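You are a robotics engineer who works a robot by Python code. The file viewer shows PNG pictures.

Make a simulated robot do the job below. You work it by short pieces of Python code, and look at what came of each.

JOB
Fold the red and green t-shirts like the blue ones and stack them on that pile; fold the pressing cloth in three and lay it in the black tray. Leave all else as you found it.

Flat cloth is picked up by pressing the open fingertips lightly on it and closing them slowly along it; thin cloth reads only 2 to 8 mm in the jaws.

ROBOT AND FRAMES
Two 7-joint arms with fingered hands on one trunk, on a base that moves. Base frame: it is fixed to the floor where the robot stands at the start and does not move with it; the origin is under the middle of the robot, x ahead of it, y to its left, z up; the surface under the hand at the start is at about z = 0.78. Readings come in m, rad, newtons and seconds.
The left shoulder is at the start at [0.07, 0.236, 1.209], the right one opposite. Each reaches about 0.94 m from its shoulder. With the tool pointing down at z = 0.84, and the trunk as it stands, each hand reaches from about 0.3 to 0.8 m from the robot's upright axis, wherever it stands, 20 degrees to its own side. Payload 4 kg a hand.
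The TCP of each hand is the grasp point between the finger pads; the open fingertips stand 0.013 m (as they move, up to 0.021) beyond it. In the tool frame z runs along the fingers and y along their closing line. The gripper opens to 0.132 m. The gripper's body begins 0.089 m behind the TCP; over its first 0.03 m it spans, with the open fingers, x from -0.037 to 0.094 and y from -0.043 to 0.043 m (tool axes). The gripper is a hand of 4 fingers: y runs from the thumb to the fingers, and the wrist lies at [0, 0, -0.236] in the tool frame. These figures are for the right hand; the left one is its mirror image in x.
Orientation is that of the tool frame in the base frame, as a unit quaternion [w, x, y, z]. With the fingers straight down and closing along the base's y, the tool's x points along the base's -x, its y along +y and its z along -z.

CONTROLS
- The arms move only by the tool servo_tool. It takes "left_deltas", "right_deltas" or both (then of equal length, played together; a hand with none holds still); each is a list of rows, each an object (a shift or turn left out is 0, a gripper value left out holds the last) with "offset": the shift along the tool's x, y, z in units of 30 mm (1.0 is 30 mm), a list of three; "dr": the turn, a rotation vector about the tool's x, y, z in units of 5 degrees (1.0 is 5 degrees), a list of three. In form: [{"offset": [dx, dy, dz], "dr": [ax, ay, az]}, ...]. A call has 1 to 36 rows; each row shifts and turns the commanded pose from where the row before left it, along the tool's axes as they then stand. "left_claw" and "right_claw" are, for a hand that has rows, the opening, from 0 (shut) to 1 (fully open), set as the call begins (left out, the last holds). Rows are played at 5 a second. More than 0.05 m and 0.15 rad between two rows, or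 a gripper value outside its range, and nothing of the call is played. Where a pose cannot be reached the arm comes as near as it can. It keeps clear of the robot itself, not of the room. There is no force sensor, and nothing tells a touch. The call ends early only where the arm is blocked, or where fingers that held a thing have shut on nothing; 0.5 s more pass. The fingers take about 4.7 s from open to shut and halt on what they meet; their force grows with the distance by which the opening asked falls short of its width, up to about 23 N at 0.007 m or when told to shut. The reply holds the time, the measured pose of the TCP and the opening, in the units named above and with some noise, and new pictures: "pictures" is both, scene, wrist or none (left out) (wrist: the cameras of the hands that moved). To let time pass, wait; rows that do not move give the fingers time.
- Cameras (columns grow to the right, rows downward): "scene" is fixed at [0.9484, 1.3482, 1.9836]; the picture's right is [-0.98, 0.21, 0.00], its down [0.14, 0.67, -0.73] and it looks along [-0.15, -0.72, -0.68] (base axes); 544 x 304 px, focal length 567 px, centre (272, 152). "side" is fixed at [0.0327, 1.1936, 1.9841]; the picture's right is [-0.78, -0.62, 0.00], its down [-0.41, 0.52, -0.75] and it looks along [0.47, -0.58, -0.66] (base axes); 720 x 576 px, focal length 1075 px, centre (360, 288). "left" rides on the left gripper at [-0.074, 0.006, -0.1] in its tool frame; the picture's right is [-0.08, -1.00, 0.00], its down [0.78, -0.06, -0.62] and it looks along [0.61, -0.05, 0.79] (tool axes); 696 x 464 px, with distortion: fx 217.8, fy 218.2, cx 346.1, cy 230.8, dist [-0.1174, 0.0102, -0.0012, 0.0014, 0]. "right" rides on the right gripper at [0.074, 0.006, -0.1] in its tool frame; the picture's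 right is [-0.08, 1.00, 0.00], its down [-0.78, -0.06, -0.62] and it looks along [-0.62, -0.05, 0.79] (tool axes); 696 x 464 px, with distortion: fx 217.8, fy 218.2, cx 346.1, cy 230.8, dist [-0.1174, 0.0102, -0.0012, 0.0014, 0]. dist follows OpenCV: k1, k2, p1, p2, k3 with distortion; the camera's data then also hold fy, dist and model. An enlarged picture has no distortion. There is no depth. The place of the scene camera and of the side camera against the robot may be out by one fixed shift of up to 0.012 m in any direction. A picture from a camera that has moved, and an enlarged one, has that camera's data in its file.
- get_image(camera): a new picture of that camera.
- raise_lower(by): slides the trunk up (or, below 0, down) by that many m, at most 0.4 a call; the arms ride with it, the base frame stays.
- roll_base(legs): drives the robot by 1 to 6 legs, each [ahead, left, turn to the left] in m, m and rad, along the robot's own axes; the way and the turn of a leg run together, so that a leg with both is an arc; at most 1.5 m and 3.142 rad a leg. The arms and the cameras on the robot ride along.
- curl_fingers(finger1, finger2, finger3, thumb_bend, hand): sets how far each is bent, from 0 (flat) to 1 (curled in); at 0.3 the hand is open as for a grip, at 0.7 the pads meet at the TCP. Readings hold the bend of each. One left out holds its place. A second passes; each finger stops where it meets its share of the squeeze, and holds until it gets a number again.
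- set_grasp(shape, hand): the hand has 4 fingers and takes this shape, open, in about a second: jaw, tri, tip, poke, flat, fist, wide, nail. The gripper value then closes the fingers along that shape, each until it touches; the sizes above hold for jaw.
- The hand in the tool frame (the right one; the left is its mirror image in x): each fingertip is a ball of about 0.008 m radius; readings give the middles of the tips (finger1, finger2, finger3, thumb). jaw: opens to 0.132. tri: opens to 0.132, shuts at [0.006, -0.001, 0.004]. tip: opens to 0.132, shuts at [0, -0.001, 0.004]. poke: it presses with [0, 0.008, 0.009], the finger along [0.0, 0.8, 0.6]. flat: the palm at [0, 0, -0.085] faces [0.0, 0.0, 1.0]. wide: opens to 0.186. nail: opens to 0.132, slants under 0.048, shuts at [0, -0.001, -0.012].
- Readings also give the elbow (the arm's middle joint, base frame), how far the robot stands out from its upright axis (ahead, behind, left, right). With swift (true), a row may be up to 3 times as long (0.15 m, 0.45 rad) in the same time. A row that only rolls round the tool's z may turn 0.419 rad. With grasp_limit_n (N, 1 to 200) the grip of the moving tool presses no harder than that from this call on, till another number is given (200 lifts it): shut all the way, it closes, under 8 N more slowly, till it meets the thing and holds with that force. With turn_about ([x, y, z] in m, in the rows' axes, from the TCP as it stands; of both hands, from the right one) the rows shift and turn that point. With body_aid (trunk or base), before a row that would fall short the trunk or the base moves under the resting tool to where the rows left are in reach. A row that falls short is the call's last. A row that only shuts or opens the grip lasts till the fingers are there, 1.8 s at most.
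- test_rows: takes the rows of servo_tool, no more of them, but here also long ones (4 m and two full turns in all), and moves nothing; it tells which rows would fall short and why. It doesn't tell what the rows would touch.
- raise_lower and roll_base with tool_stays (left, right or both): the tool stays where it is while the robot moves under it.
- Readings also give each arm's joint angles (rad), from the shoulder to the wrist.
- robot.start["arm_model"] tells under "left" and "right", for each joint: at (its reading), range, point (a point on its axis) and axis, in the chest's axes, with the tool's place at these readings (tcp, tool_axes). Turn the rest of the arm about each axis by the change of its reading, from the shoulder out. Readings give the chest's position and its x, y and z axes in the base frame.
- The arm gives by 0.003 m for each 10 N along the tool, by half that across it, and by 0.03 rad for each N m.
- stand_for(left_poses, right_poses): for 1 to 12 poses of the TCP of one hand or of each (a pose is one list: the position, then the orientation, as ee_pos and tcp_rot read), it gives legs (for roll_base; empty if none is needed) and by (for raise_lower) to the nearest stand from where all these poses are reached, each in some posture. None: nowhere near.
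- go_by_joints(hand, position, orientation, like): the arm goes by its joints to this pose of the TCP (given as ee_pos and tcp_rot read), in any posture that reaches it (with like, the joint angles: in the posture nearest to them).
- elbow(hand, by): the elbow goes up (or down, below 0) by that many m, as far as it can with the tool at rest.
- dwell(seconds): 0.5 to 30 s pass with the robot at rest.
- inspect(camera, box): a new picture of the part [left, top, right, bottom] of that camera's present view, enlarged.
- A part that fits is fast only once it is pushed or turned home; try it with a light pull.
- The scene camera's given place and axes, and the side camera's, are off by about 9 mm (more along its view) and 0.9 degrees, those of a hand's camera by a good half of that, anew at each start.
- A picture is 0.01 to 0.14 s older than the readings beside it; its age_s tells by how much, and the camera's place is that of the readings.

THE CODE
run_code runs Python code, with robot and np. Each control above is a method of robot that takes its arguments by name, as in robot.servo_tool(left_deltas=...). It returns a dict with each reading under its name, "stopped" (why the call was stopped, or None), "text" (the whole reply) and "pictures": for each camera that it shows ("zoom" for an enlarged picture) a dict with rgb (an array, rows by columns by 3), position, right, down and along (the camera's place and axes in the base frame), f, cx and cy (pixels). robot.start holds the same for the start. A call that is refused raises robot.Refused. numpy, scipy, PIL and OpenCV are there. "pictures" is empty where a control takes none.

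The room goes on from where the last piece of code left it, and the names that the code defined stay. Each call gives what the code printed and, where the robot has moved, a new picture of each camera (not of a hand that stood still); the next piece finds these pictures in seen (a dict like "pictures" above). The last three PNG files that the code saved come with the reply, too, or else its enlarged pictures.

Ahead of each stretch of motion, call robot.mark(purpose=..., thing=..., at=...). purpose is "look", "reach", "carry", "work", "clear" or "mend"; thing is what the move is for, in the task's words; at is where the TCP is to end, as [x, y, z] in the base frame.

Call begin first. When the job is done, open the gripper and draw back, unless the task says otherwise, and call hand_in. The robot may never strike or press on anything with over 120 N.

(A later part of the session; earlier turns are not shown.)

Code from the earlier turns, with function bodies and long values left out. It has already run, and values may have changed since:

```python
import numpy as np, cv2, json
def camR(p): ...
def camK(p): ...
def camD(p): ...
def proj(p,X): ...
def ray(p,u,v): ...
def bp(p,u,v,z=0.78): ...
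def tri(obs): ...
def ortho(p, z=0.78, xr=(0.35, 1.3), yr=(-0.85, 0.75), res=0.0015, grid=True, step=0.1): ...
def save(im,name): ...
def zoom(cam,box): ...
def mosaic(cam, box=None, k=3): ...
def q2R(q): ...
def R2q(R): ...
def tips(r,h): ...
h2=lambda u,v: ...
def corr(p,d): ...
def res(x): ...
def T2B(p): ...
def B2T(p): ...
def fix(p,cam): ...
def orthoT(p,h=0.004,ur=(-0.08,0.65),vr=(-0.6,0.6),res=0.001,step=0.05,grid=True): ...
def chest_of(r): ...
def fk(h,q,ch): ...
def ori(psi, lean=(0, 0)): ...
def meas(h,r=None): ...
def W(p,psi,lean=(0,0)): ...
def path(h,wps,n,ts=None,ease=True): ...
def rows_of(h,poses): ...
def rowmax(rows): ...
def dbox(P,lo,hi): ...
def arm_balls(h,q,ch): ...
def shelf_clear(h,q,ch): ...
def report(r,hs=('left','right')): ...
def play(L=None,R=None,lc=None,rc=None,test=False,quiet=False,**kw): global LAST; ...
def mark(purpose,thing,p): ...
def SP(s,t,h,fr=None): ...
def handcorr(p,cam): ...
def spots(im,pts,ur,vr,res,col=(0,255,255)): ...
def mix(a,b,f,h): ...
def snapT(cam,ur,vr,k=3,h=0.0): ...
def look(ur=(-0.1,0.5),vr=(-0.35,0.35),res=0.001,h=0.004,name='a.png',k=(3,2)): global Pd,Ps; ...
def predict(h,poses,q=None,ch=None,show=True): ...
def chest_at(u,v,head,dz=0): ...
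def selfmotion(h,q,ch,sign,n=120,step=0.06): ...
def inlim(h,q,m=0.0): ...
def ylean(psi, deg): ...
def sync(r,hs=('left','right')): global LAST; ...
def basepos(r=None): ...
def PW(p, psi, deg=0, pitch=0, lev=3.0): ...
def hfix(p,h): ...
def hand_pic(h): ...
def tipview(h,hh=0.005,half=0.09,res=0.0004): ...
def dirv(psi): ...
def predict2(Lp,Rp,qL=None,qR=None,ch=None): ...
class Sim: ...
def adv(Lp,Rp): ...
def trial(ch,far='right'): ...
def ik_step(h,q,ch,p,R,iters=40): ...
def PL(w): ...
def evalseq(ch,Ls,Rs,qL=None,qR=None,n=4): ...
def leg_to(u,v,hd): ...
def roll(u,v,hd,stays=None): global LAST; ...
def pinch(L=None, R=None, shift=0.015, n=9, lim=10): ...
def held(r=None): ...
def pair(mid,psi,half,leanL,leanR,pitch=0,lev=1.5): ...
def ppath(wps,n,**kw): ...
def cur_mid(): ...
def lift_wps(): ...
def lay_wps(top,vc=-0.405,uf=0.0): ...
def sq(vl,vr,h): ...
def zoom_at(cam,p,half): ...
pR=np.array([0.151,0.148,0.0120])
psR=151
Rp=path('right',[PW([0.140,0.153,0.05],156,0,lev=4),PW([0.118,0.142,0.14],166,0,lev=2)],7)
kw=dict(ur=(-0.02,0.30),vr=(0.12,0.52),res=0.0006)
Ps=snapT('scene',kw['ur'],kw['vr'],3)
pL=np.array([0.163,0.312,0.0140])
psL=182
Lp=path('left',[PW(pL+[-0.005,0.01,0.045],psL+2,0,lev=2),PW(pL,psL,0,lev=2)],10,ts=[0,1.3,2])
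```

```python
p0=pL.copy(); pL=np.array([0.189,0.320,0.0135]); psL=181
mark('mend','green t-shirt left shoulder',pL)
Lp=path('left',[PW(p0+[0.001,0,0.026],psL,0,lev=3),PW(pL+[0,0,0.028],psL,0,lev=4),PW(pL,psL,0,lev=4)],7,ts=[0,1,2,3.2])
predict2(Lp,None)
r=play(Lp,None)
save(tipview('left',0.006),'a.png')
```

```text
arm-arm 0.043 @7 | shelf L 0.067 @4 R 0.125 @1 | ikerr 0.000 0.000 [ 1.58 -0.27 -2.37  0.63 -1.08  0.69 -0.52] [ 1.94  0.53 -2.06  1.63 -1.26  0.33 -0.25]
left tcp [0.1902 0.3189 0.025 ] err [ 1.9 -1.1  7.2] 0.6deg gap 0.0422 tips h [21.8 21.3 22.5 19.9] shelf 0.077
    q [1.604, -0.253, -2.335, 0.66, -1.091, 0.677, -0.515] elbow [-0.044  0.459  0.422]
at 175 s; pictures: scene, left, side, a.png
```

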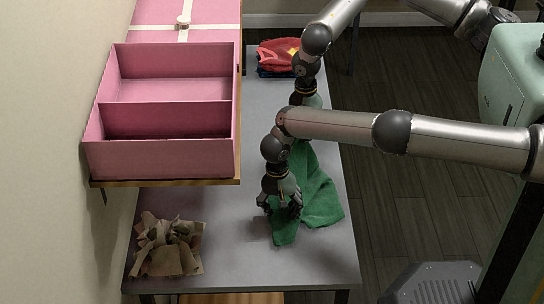

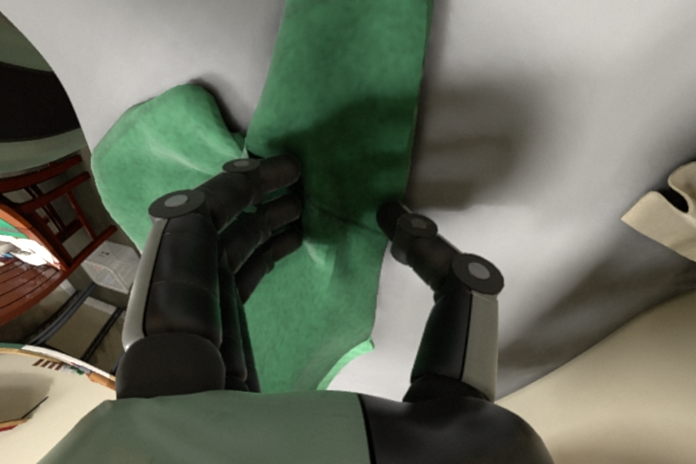

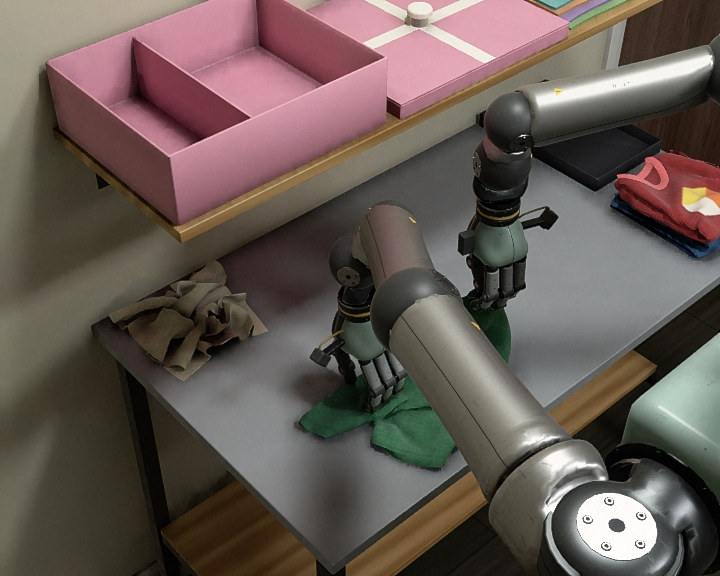

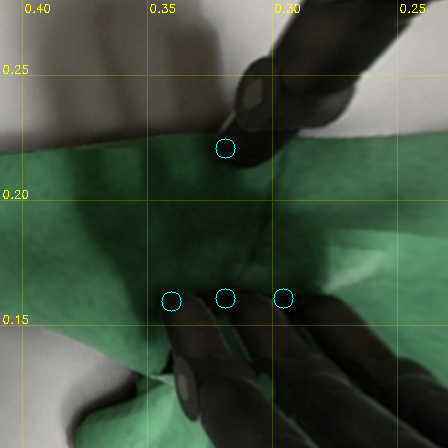

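```python
pL=np.array([0.189,0.320,0.0160])
mark('work','green t-shirt left shoulder',pL)
pinch(L=(pL,psL,0,3,0.008),n=10,lim=14)
mark('carry','green t-shirt',[0.125,0.35,0.15])
Lp=path('left',[PW([0.175,0.322,0.05],psL,0,lev=2),PW([0.125,0.35,0.15],182,0,lev=2)],7)
Rp=path('right',[PW([0.112,0.140,0.15],172,0,lev=2)],7)
predict2(Lp,Rp)
r=play(Lp,Rp); held()
```

```text
left tcp [0.1823 0.3189 0.0246] err [ 2.1 -1.   4.4] 0.8deg gap 0.0002 tips h [19.5 19.4 22.1 19.3] shelf 0.084
    q [1.628, -0.188, -2.25, 0.792, -1.093, 0.56, -0.473] elbow [-0.038  0.479  0.432]
left tip-thumb 0.0184 [[-0.0002, 0.0092, 0.0057], [-0.0003, -0.0092, 0.0048]]
right tip-thumb 0.0203 [[-0.0005, 0.0077, 0.0068], [0.0002, -0.0123, 0.0036]]
arm-arm 0.051 @1 | shelf L 0.078 @3 R 0.121 @1 | ikerr 0.000 0.000 [ 1.9   0.1  -2.01  1.36 -1.25  0.44 -0.29] [ 1.97  0.53 -2.07  1.65 -1.27  0.35 -0.35]
left tcp [0.1252 0.3507 0.1538] err [ 1.1  0.7 -0.4] 0.4deg gap 0.0 tips h [152.4 146.7 151.1 150.3] shelf 0.116
    q [1.92, 0.096, -2.023, 1.382, -1.234, 0.445, -0.274] elbow [-0.045  0.573  0.538]
right tcp [0.1117 0.1405 0.1535] err [ 0.5  0.4 -0.7] 0.5deg gap 0.0 tips h [151.3 147.  149.  149.4] shelf 0.129
    q [1.969, 0.541, -2.065, 1.662, -1.274, 0.342, -0.335] elbow [-0.078 -0.058  0.539]
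left tip-thumb 0.0162 [[0.0002, 0.0125, 0.0075], [0.0002, -0.0032, 0.0034]]
right tip-thumb 0.0203 [[-0.0005, 0.0077, 0.0068], [0.0002, -0.0123, 0.0036]]
at 179 s; pictures: scene, right, left, side
```

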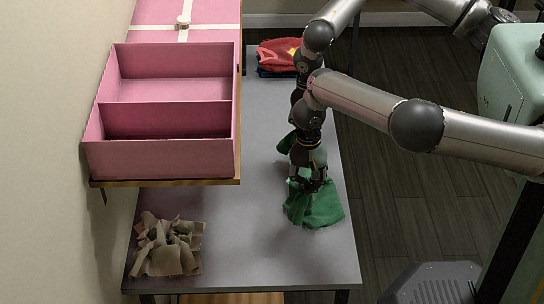

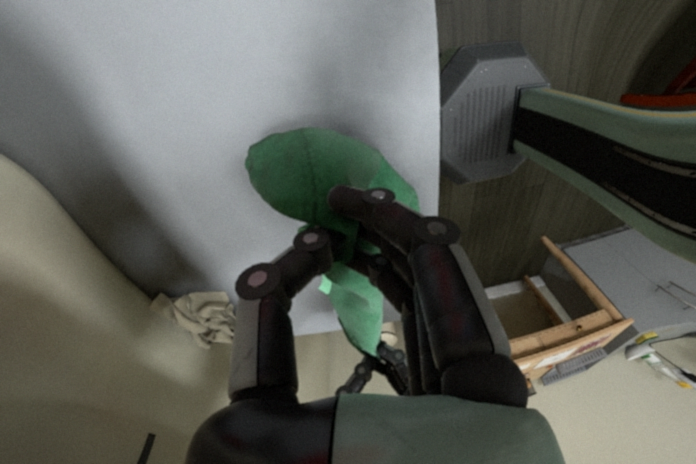

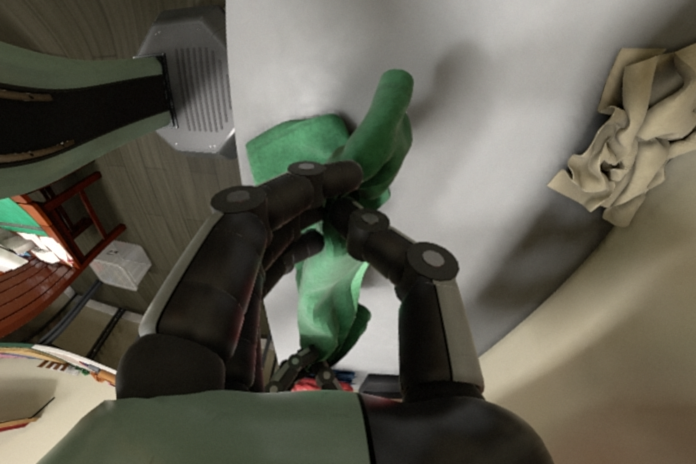

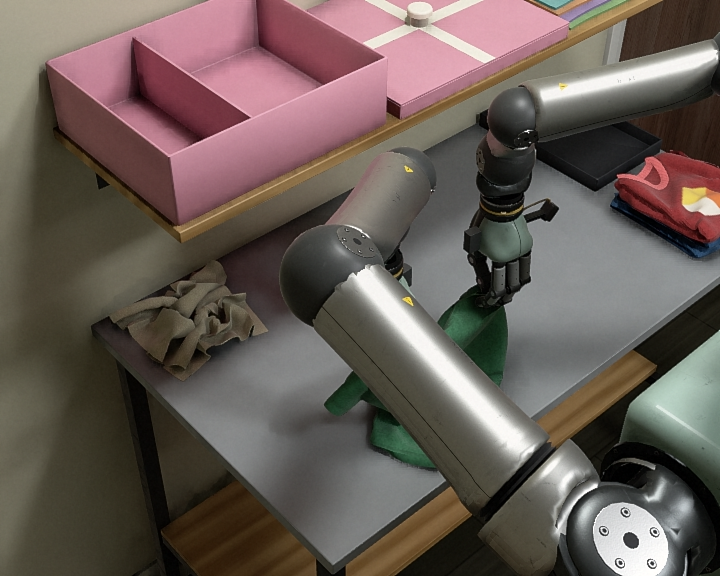

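```python
mark('carry','green t-shirt',[-0.09,0.29,0.27])
wps=[pair([0.07,0.255,0.24],180,0.120,0,0,0,2),pair([-0.01,0.275,0.29],180,0.126,0,0,0,2),pair([-0.095,0.29,0.27],180,0.127,0,0,0,2)]
Lp,Rp=ppath(wps,13)
predict2(Lp,Rp)
t=play(Lp,Rp,test=True)
if 'every row' in t['text']:
    r=play(Lp,Rp); held()
```

```text
arm-arm 0.067 @1 | shelf L 0.116 @1 R 0.128 @1 | ikerr 0.000 0.000 [ 2.28  0.5  -1.77  2.31 -1.24  0.59  0.27] [ 2.44  0.72 -1.95  2.42 -1.23  0.61  0.11]
[array([0.029, 0.009]), array([0.028, 0.036])]
every row is in reach
left fingertips at the last pose, as now bent (base frame): [[0.456, 0.502, 1.049], [0.438, 0.482, 1.044], [0.432, 0.459, 1.049], [0.453, 0.479, 1.048]]
right fingertips at the last pose, as now bent (base frame): [[0.409, 0.206, 1.049], [0.401, 0.23, 1.045], [0.414, 0.251, 1.047], [0.421, 0.227, 1.047]]
left tcp [-0.0954  0.4184  0.2742] err [ 0.5  1.4 -0. ] 0.3deg gap 0.0 tips h [272.3 266.4 271.6 272.2] shelf 0.342
    q [2.36, 0.487, -1.845, 2.323, -1.15, 0.604, 0.288] elbow [-0.146  0.703  0.654]
right tcp [-0.0958  0.164   0.2739] err [ 0.1  1.  -0.3] 0.4deg gap 0.0 tips h [271.6 266.9 269.5 270.2] shelf 0.342
    q [2.484, 0.71, -2.0, 2.426, -1.182, 0.616, 0.127] elbow [-0.188 -0.11   0.646]
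left tip-thumb 0.0183 [[0.0003, 0.0133, 0.0082], [-0.001, -0.0038, 0.0019]]
right tip-thumb 0.0206 [[-0.0001, 0.0091, 0.0073], [0.0004, -0.0111, 0.0034]]
at 183 s; pictures: scene, right, left, side
```

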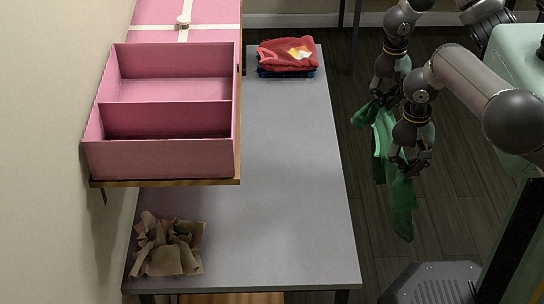

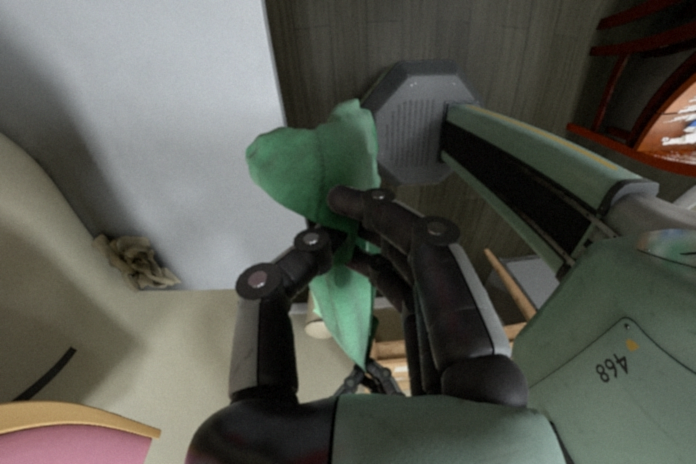

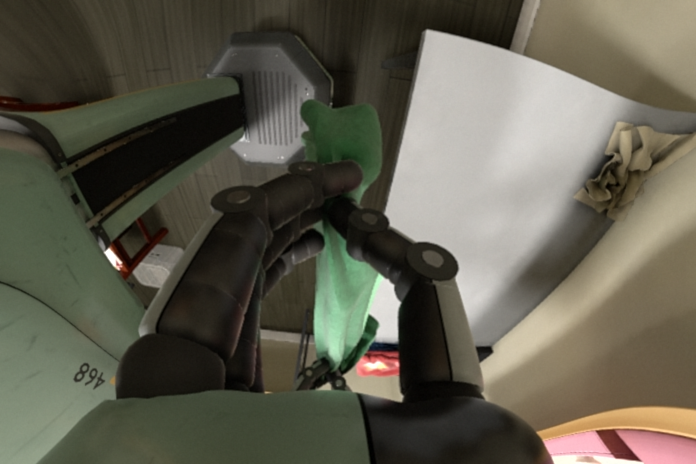

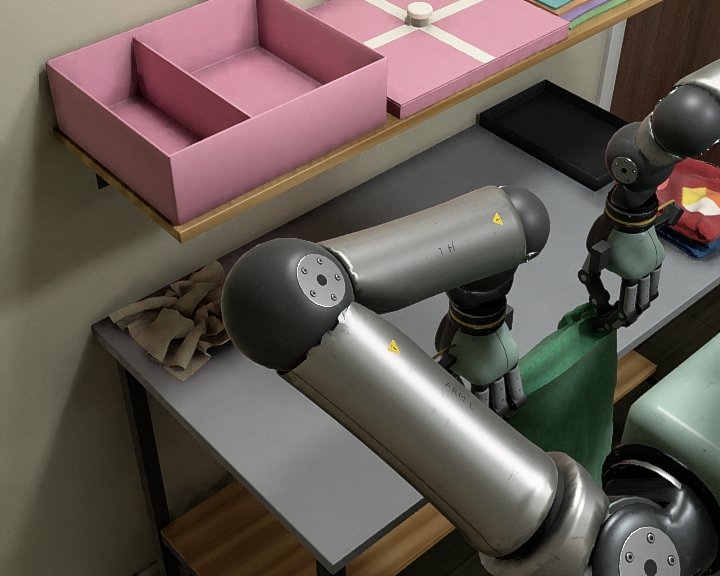

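```python
a=robot.inspect(camera='scene',box=[330,80,450,255])['pictures']['zoom']['rgb']
b=robot.inspect(camera='side',box=[480,280,660,500])['pictures']['zoom']['rgb']
print(a.shape,b.shape)
from PIL import Image
def hcat(ims,H=600):
    return np.hstack([np.array(Image.fromarray(np.asarray(i,np.uint8)).resize((int(i.shape[1]*H/i.shape[0]),H),Image.LANCZOS)) for i in ims])
def br(i,g=1.6): return np.clip(i.astype(float)*g,0,255).astype(np.uint8)
save(hcat([br(a,1.8),br(b,1.5)]),'a.png')
c=robot.inspect(camera='left',box=[250,80,450,400])['pictures']['zoom']['rgb']
d=robot.inspect(camera='right',box=[230,80,430,400])['pictures']['zoom']['rgb']
save(hcat([br(c,1.2),br(d,1.3)]),'b.png')
for bu in (-0.36,-0.39):
  for pit in (-40,-48,-55):
    ch=chest_at(bu,0.07,0)
    wps=[pair([bu+0.35,0.03,0.27],180,0.127,0,0,0,2),pair([0.10,0.03,0.17],180,0.127,0,0,pit*0.25,2),pair([0.22,0.03,0.10],180,0.127,0,0,pit*0.6,2),pair([0.34,0.03,0.07],180,0.127,0,0,pit*0.9,2),pair([0.44,0.03,0.04],180,0.127,0,0,pit,2)]
    print(bu,pit,np.round(evalseq(ch,[w[0] for w in wps],[w[1] for w in wps]),3))
```

```text
(304, 544, 3) (576, 720, 3)
-0.36 -40 [0.    0.121 0.019 0.108]
-0.36 -48 [0.    0.121 0.049 0.108]
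-0.36 -55 [0.    0.121 0.075 0.108]
-0.39 -40 [0.    0.121 0.026 0.108]
-0.39 -48 [0.    0.121 0.056 0.108]
-0.39 -55 [0.    0.121 0.083 0.108]
at 186 s; pictures: a.png, b.png
```

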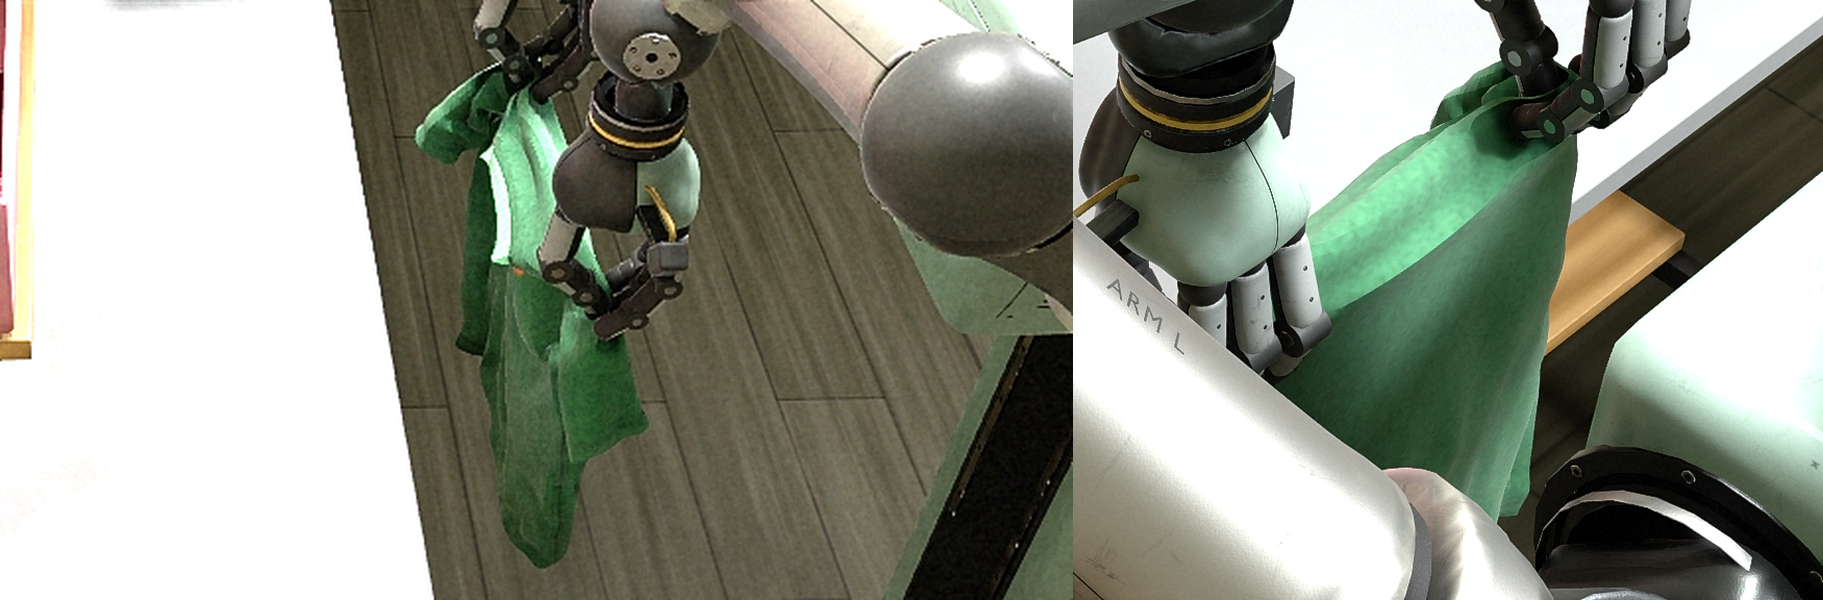

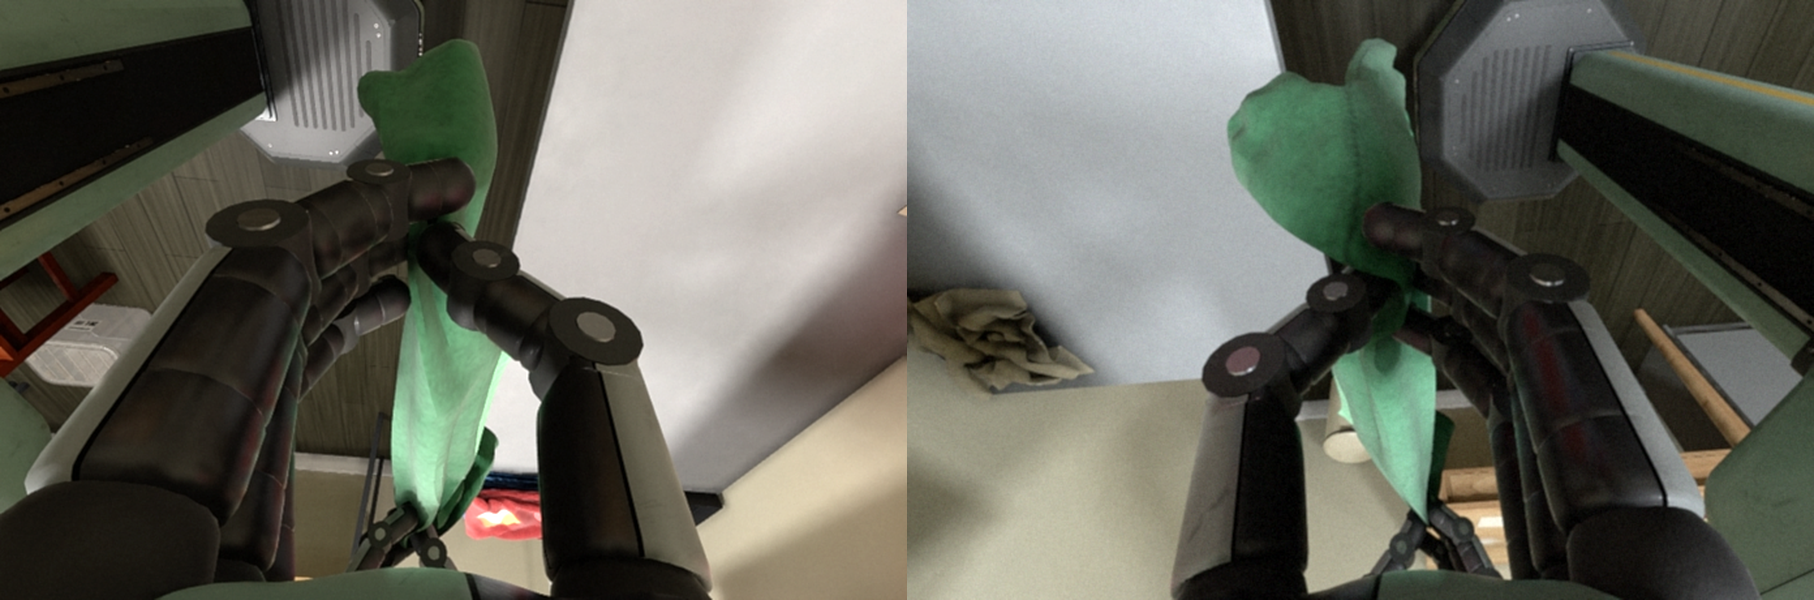

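```python
mark('carry','green t-shirt',[-0.04,0.03,0.27])
roll(-0.39,0.07,0); held()
m=cur_mid(); print(m)
V0=0.03
wps=[pair([0.08,V0,0.19],180,0.127,0,0,-10,2),pair([0.20,V0,0.125],180,0.127,0,0,-27,2),pair([0.31,V0,0.10],180,0.127,0,0,-41,2),pair([0.405,V0,0.09],180,0.127,0,0,-50,2)]
Lp,Rp=ppath(wps,22)
predict2(Lp,Rp)
t=play(Lp,Rp,test=True)
if 'every row' in t['text']:
    mark('work','green t-shirt',[0.405,V0,0.09])
    r=play(Lp,Rp); held()
    look(ur=(-0.1,0.6),vr=(-0.32,0.38),res=0.001)
```

```text
base [-0.3921  0.0712 -0.0519]
left tcp [-0.0417  0.1573  0.2742] err [0. 0. 0.] 0.0deg gap 0.0 tips h [272.3 266.4 271.6 272.2] shelf 0.288
    q [2.36, 0.487, -1.845, 2.321, -1.15, 0.606, 0.288] elbow [-0.089  0.443  0.653]
right tcp [-0.044  -0.0969  0.2742] err [0. 0. 0.] 0.0deg gap 0.0 tips h [271.9 267.2 269.8 270.4] shelf 0.291
    q [2.484, 0.71, -1.998, 2.426, -1.182, 0.62, 0.127] elbow [-0.138 -0.369  0.647]
left tip-thumb 0.0183 [[0.0003, 0.0133, 0.0082], [-0.001, -0.0038, 0.0019]]
right tip-thumb 0.0206 [[-0.0001, 0.0091, 0.0073], [0.0004, -0.0111, 0.0034]]
[-0.042   0.0302  0.27  ]
arm-arm 0.108 @9 | shelf L 0.056 @22 R 0.056 @22 | ikerr 0.000 0.000 [ 1.76  0.14 -2.36  1.28 -0.57 -0.4  -0.38] [ 1.77  0.35 -2.35  1.37 -0.49 -0.42 -0.53]
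[array([0.025, 0.053]), array([0.025, 0.054])]
every row is in reach
left fingertips at the last pose, as now bent (base frame): [[0.905, 0.166, 0.871], [0.895, 0.144, 0.855], [0.887, 0.122, 0.857], [0.902, 0.143, 0.871]]
right fingertips at the last pose, as now bent (base frame): [[0.858, -0.131, 0.872], [0.857, -0.107, 0.859], [0.865, -0.085, 0.869], [0.868, -0.109, 0.876]]
left tcp [0.4003 0.1568 0.0928] err [-0.9 -0.2  0.7] 0.5deg gap 0.0 tips h [94.8 77.4 80.4 92.4] shelf 0.053
    q [1.688, 0.23, -2.175, 1.299, -0.644, -0.489, -0.513] elbow [0.022 0.361 0.454]
right tcp [ 0.4008 -0.0939  0.0941] err [-0.4  3.1  2. ] 0.5deg gap 0.0 tips h [ 95.4  82.5  91.9 100. ] shelf 0.056
    q [1.696, 0.435, -2.175, 1.395, -0.55, -0.485, -0.67] elbow [ 0.005 -0.286  0.455]
left tip-thumb 0.0162 [[0.0003, 0.0133, 0.0082], [0.0003, -0.002, 0.0028]]
right tip-thumb 0.0206 [[-0.0001, 0.0091, 0.0073], [0.0004, -0.0111, 0.0034]]
at 194 s; pictures: scene, right, left, side, a.png
```

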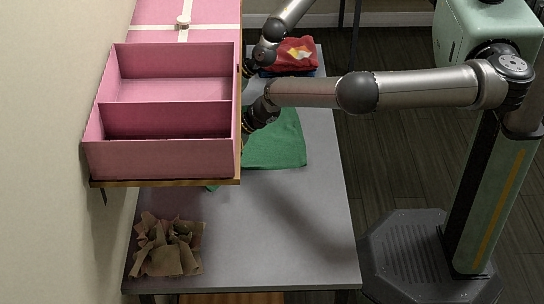

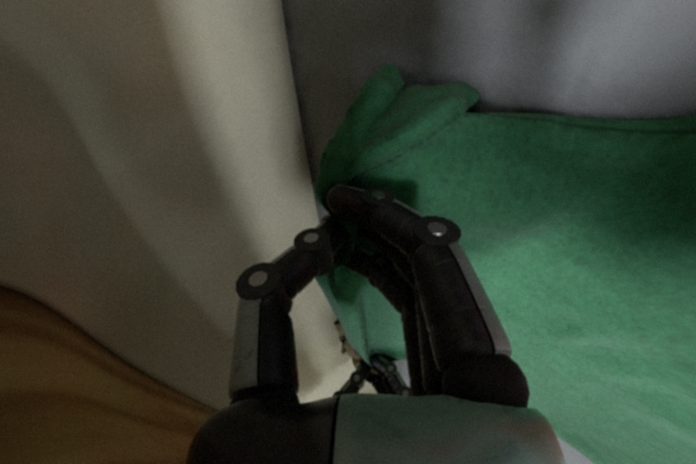

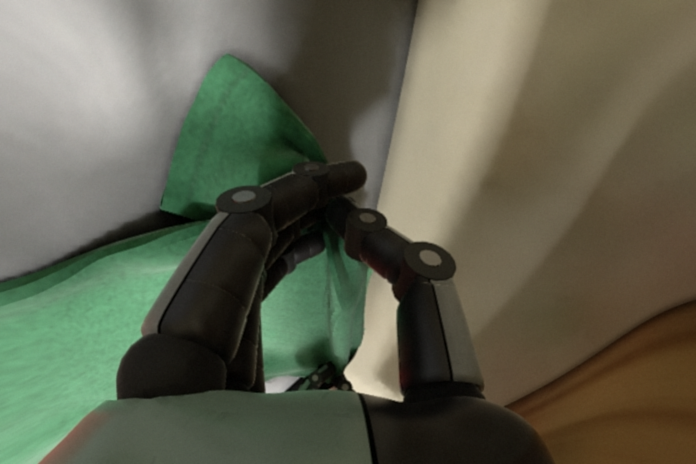

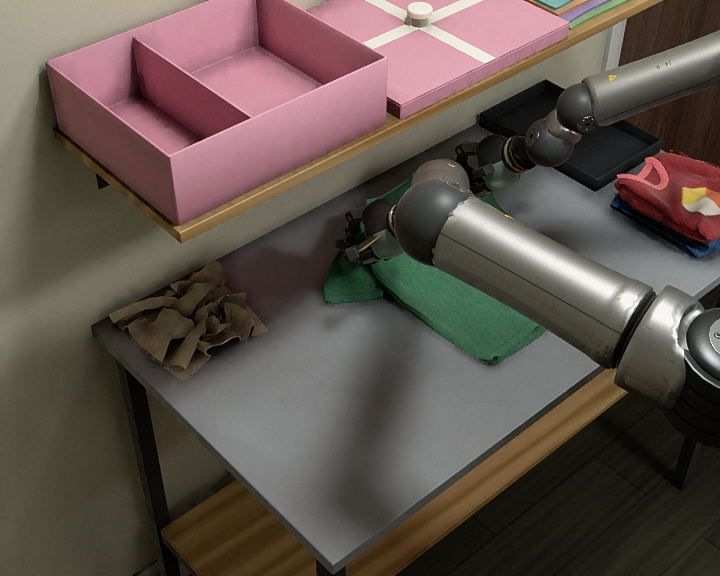

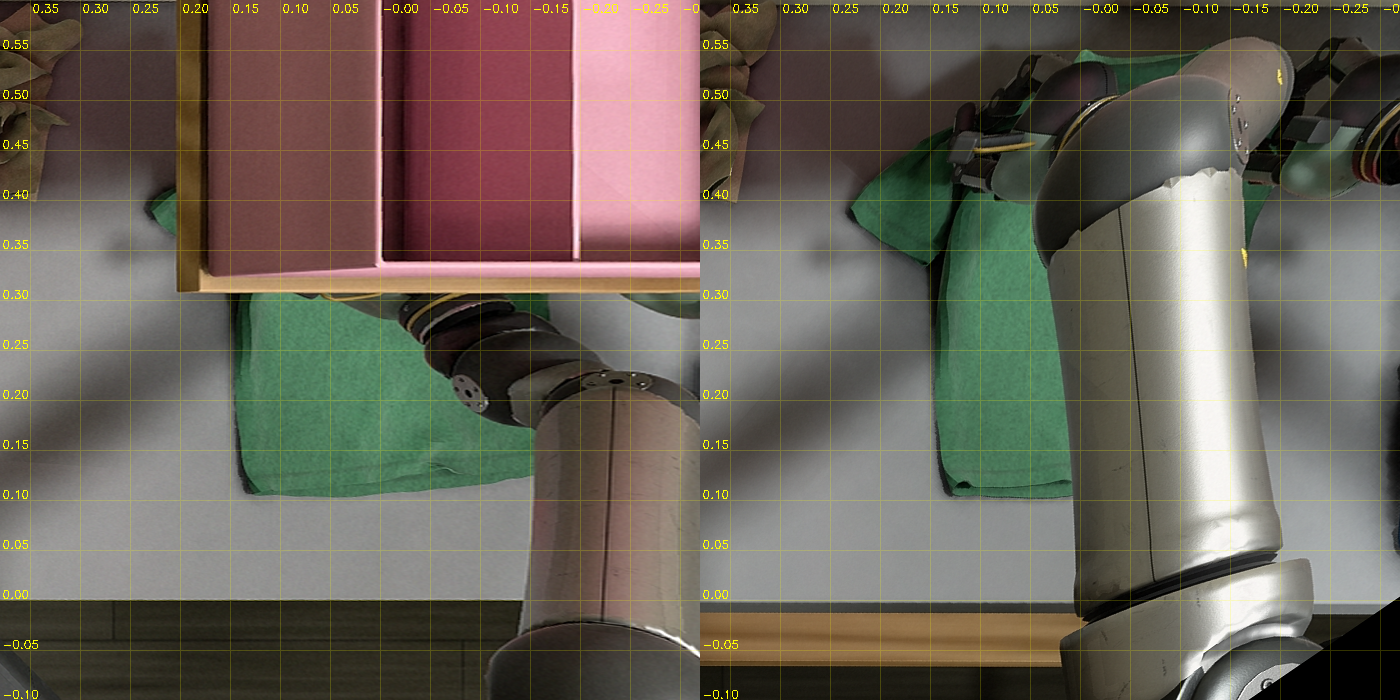

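```python
kw=dict(ur=(0.05,0.60),vr=(-0.32,0.32),res=0.0009)
save(np.hstack([br(orthoT(hand_pic('left'),0.005,**kw),1.3),br(orthoT(hand_pic('right'),0.005,**kw),1.8)]),'a.png')
c=robot.inspect(camera='left',box=[200,150,460,420])['pictures']['zoom']['rgb']
d=robot.inspect(camera='right',box=[250,50,520,420])['pictures']['zoom']['rgb']
save(hcat([br(c,1.5),br(d,2.4)]),'b.png')
save(br(robot.inspect(camera='side',box=[300,130,560,330])['pictures']['zoom']['rgb'],1.6),'c.png')
```

```text
at 194 s; pictures: a.png, b.png, c.png
```

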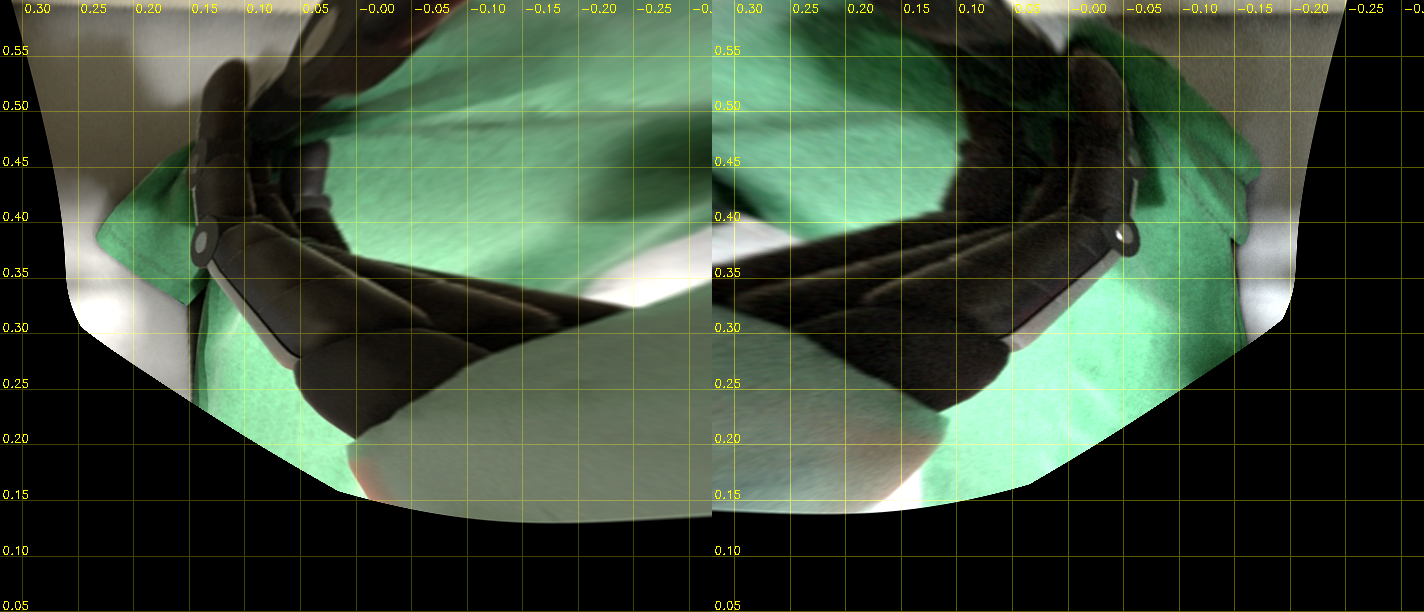

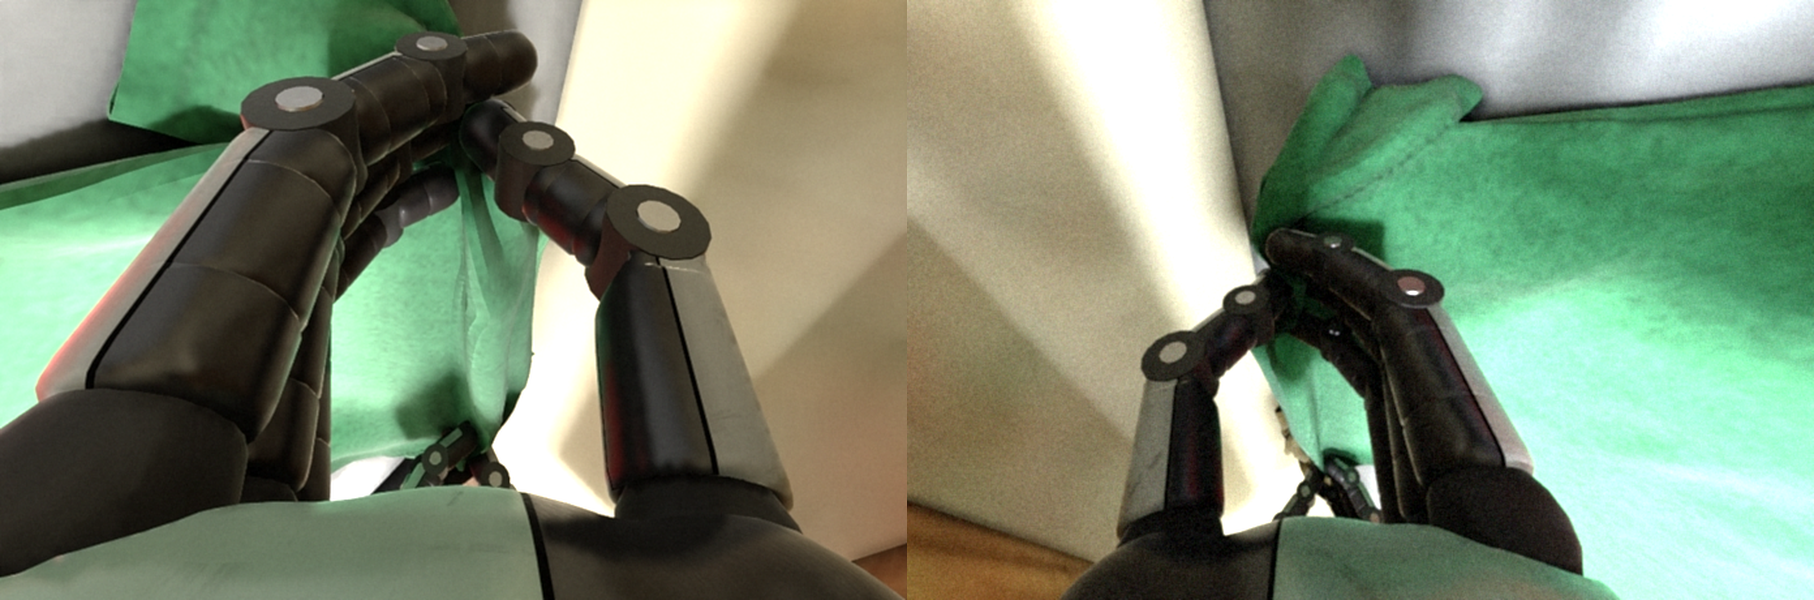

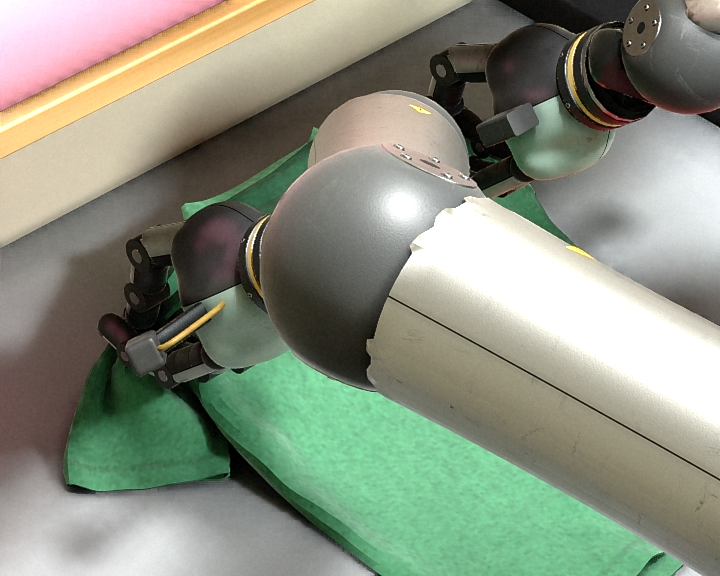

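```python
mark('work','green t-shirt',[0.42,V0,0.05])
Lp,Rp=ppath([pair([0.418,V0-0.003,0.048],180,0.129,0,0,-47,2)],4)
predict2(Lp,Rp)
r=play(Lp,Rp)
mark('clear','green t-shirt',[0.25,V0,0.16])
w0=pair([0.418,V0-0.003,0.048],180,0.129,0,0,-47,2)
wps=[pair([0.420,V0-0.003,0.055],180,0.129,0,0,-47,2),pair([0.385,V0-0.003,0.085],180,0.131,0,0,-44,2),pair([0.28,0.01,0.125],180,0.14,0,0,-27,2),pair([0.16,-0.005,0.13],180,0.145,0,0,-5,2)]
Lp,Rp=ppath(wps,19,ts=[0,6,9,13,17],ease=False)
predict2(Lp,Rp); print(rowmax(rows_of('left',Lp)))
r=play(Lp,Rp,lc=0.04,rc=0.04)
look(ur=(-0.05,0.6),vr=(-0.32,0.32),res=0.001)
kw=dict(ur=(0.0,0.60),vr=(-0.32,0.32),res=0.0009)
save(np.hstack([br(orthoT(hand_pic('left'),0.005,**kw),1.3),br(orthoT(hand_pic('right'),0.005,**kw),1.6)]),'b.png')
```

```text
arm-arm 0.109 @1 | shelf L 0.051 @2 R 0.053 @2 | ikerr 0.000 0.000 [ 1.59  0.16 -2.2   1.1  -0.59 -0.39 -0.57] [ 1.6   0.37 -2.19  1.21 -0.51 -0.39 -0.71]
left tcp [0.4131 0.155  0.0506] err [-1.3 -1.   0.3] 0.4deg gap 0.0 tips h [52.4 35.4 38.6 50. ] shelf 0.053
    q [1.599, 0.171, -2.185, 1.131, -0.6, -0.403, -0.572] elbow [0.025 0.341 0.424]
right tcp [ 0.4142 -0.0974  0.0527] err [-0.1  4.6  2.4] 0.5deg gap 0.0 tips h [53.7 41.1 50.4 58.1] shelf 0.055
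    q [1.611, 0.38, -2.182, 1.237, -0.511, -0.4, -0.714] elbow [ 0.011 -0.269  0.428]
arm-arm 0.112 @5 | shelf L 0.043 @8 R 0.045 @8 | ikerr 0.000 0.000 [ 1.85  0.31 -1.93  1.63 -1.27  0.2  -0.26] [ 1.94  0.65 -2.07  1.77 -1.23  0.19 -0.48]
(np.float64(0.027890927789951253), np.float64(0.08588857108498418))
left tcp [0.1582 0.1407 0.1342] err [-0.5  0.7  0.1] 0.1deg gap 0.04 tips h [128.  127.5 128.2 131.6] shelf 0.104
    q [1.908, 0.297, -1.998, 1.663, -1.203, 0.237, -0.22] elbow [0.004 0.382 0.532]
right tcp [ 0.159  -0.1494  0.1349] err [0.2 0.6 0.8] 0.4deg gap 0.0392 tips h [127.9 128.5 128.3 132.8] shelf 0.104
    q [1.958, 0.66, -2.077, 1.791, -1.222, 0.185, -0.475] elbow [-0.046 -0.355  0.528]
at 201 s; pictures: scene, right, left, side, a.png, b.png
```

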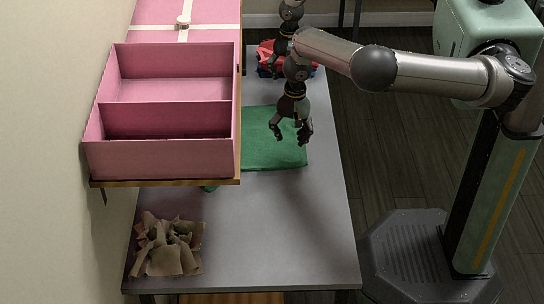

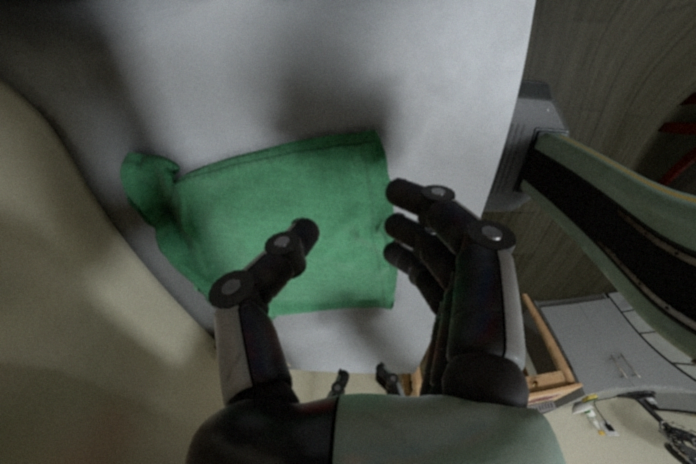

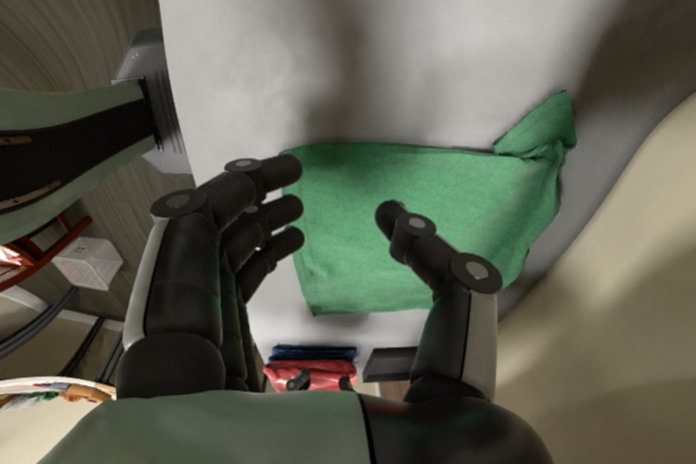

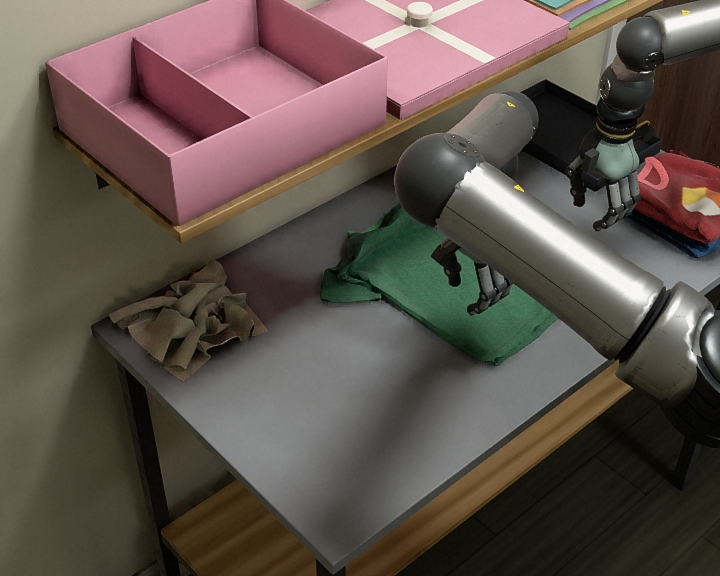

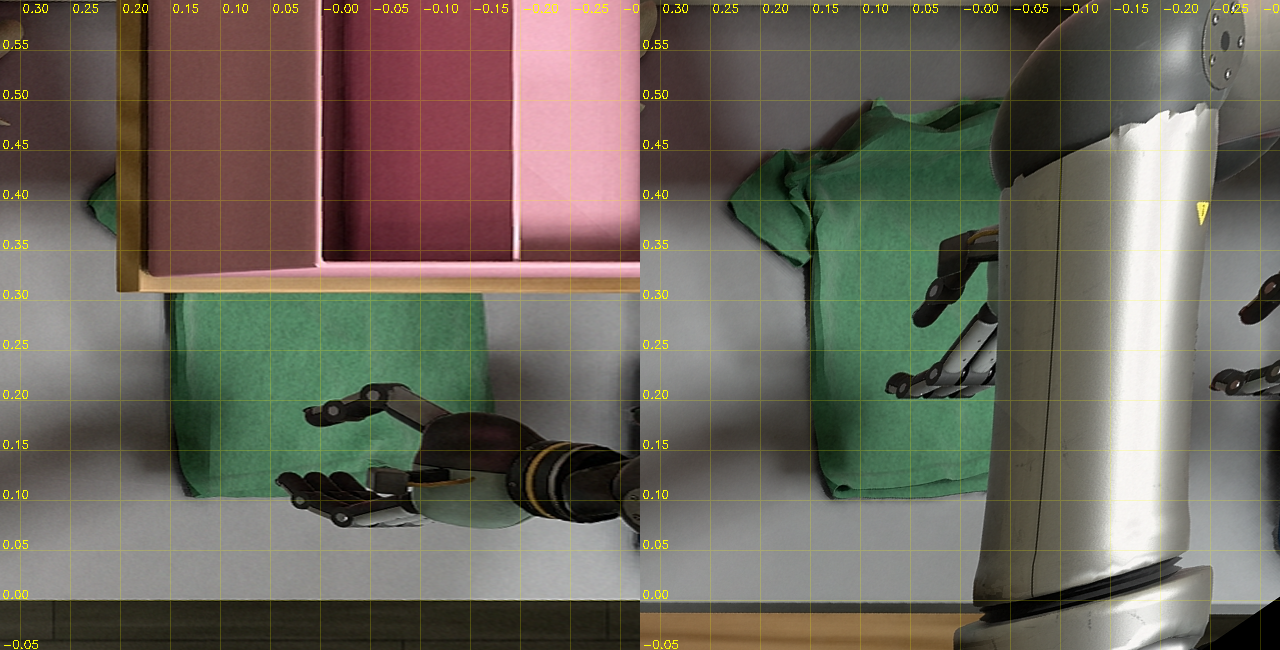

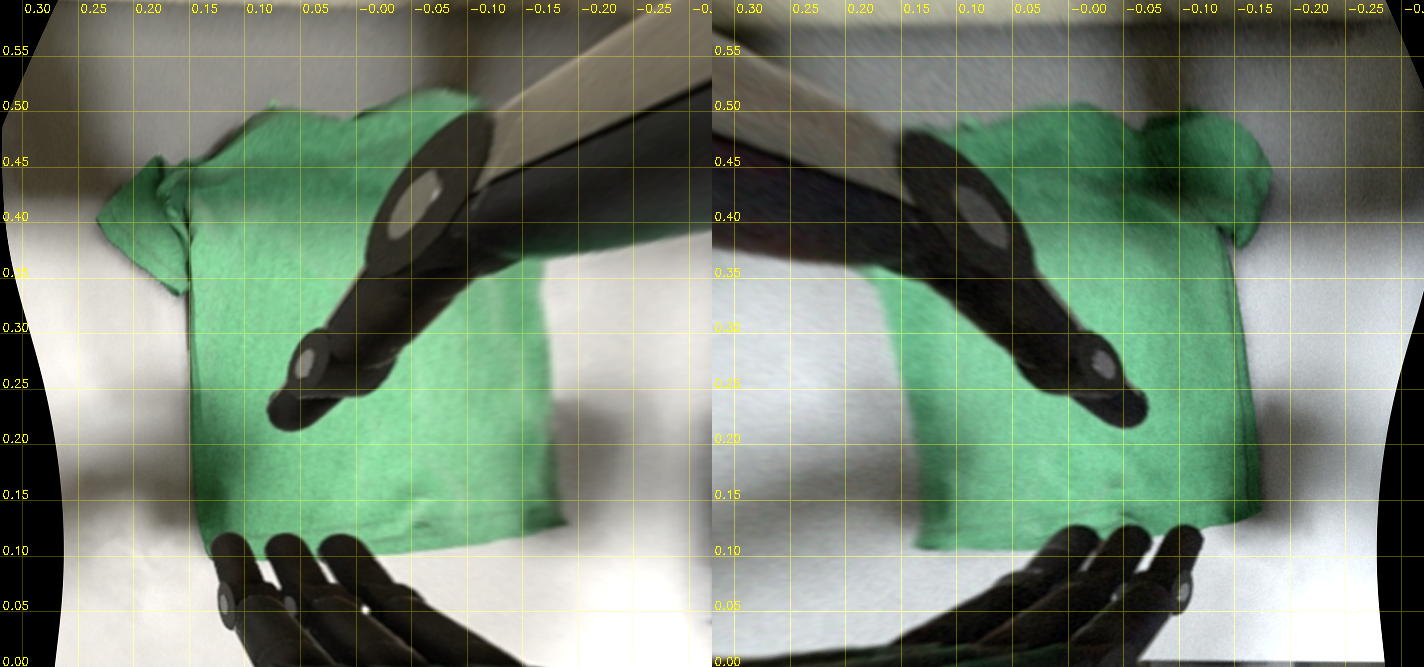

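```python
save(br(robot.inspect(camera='side',box=[310,190,440,320])['pictures']['zoom']['rgb'],2.0),'a.png')
c=robot.inspect(camera='left',box=[470,80,600,300])['pictures']['zoom']['rgb']
d=robot.inspect(camera='right',box=[100,130,240,310])['pictures']['zoom']['rgb']
save(hcat([br(c,1.8),br(d,2.6)]),'b.png')
```

```text
at 201 s; pictures: a.png, b.png
```

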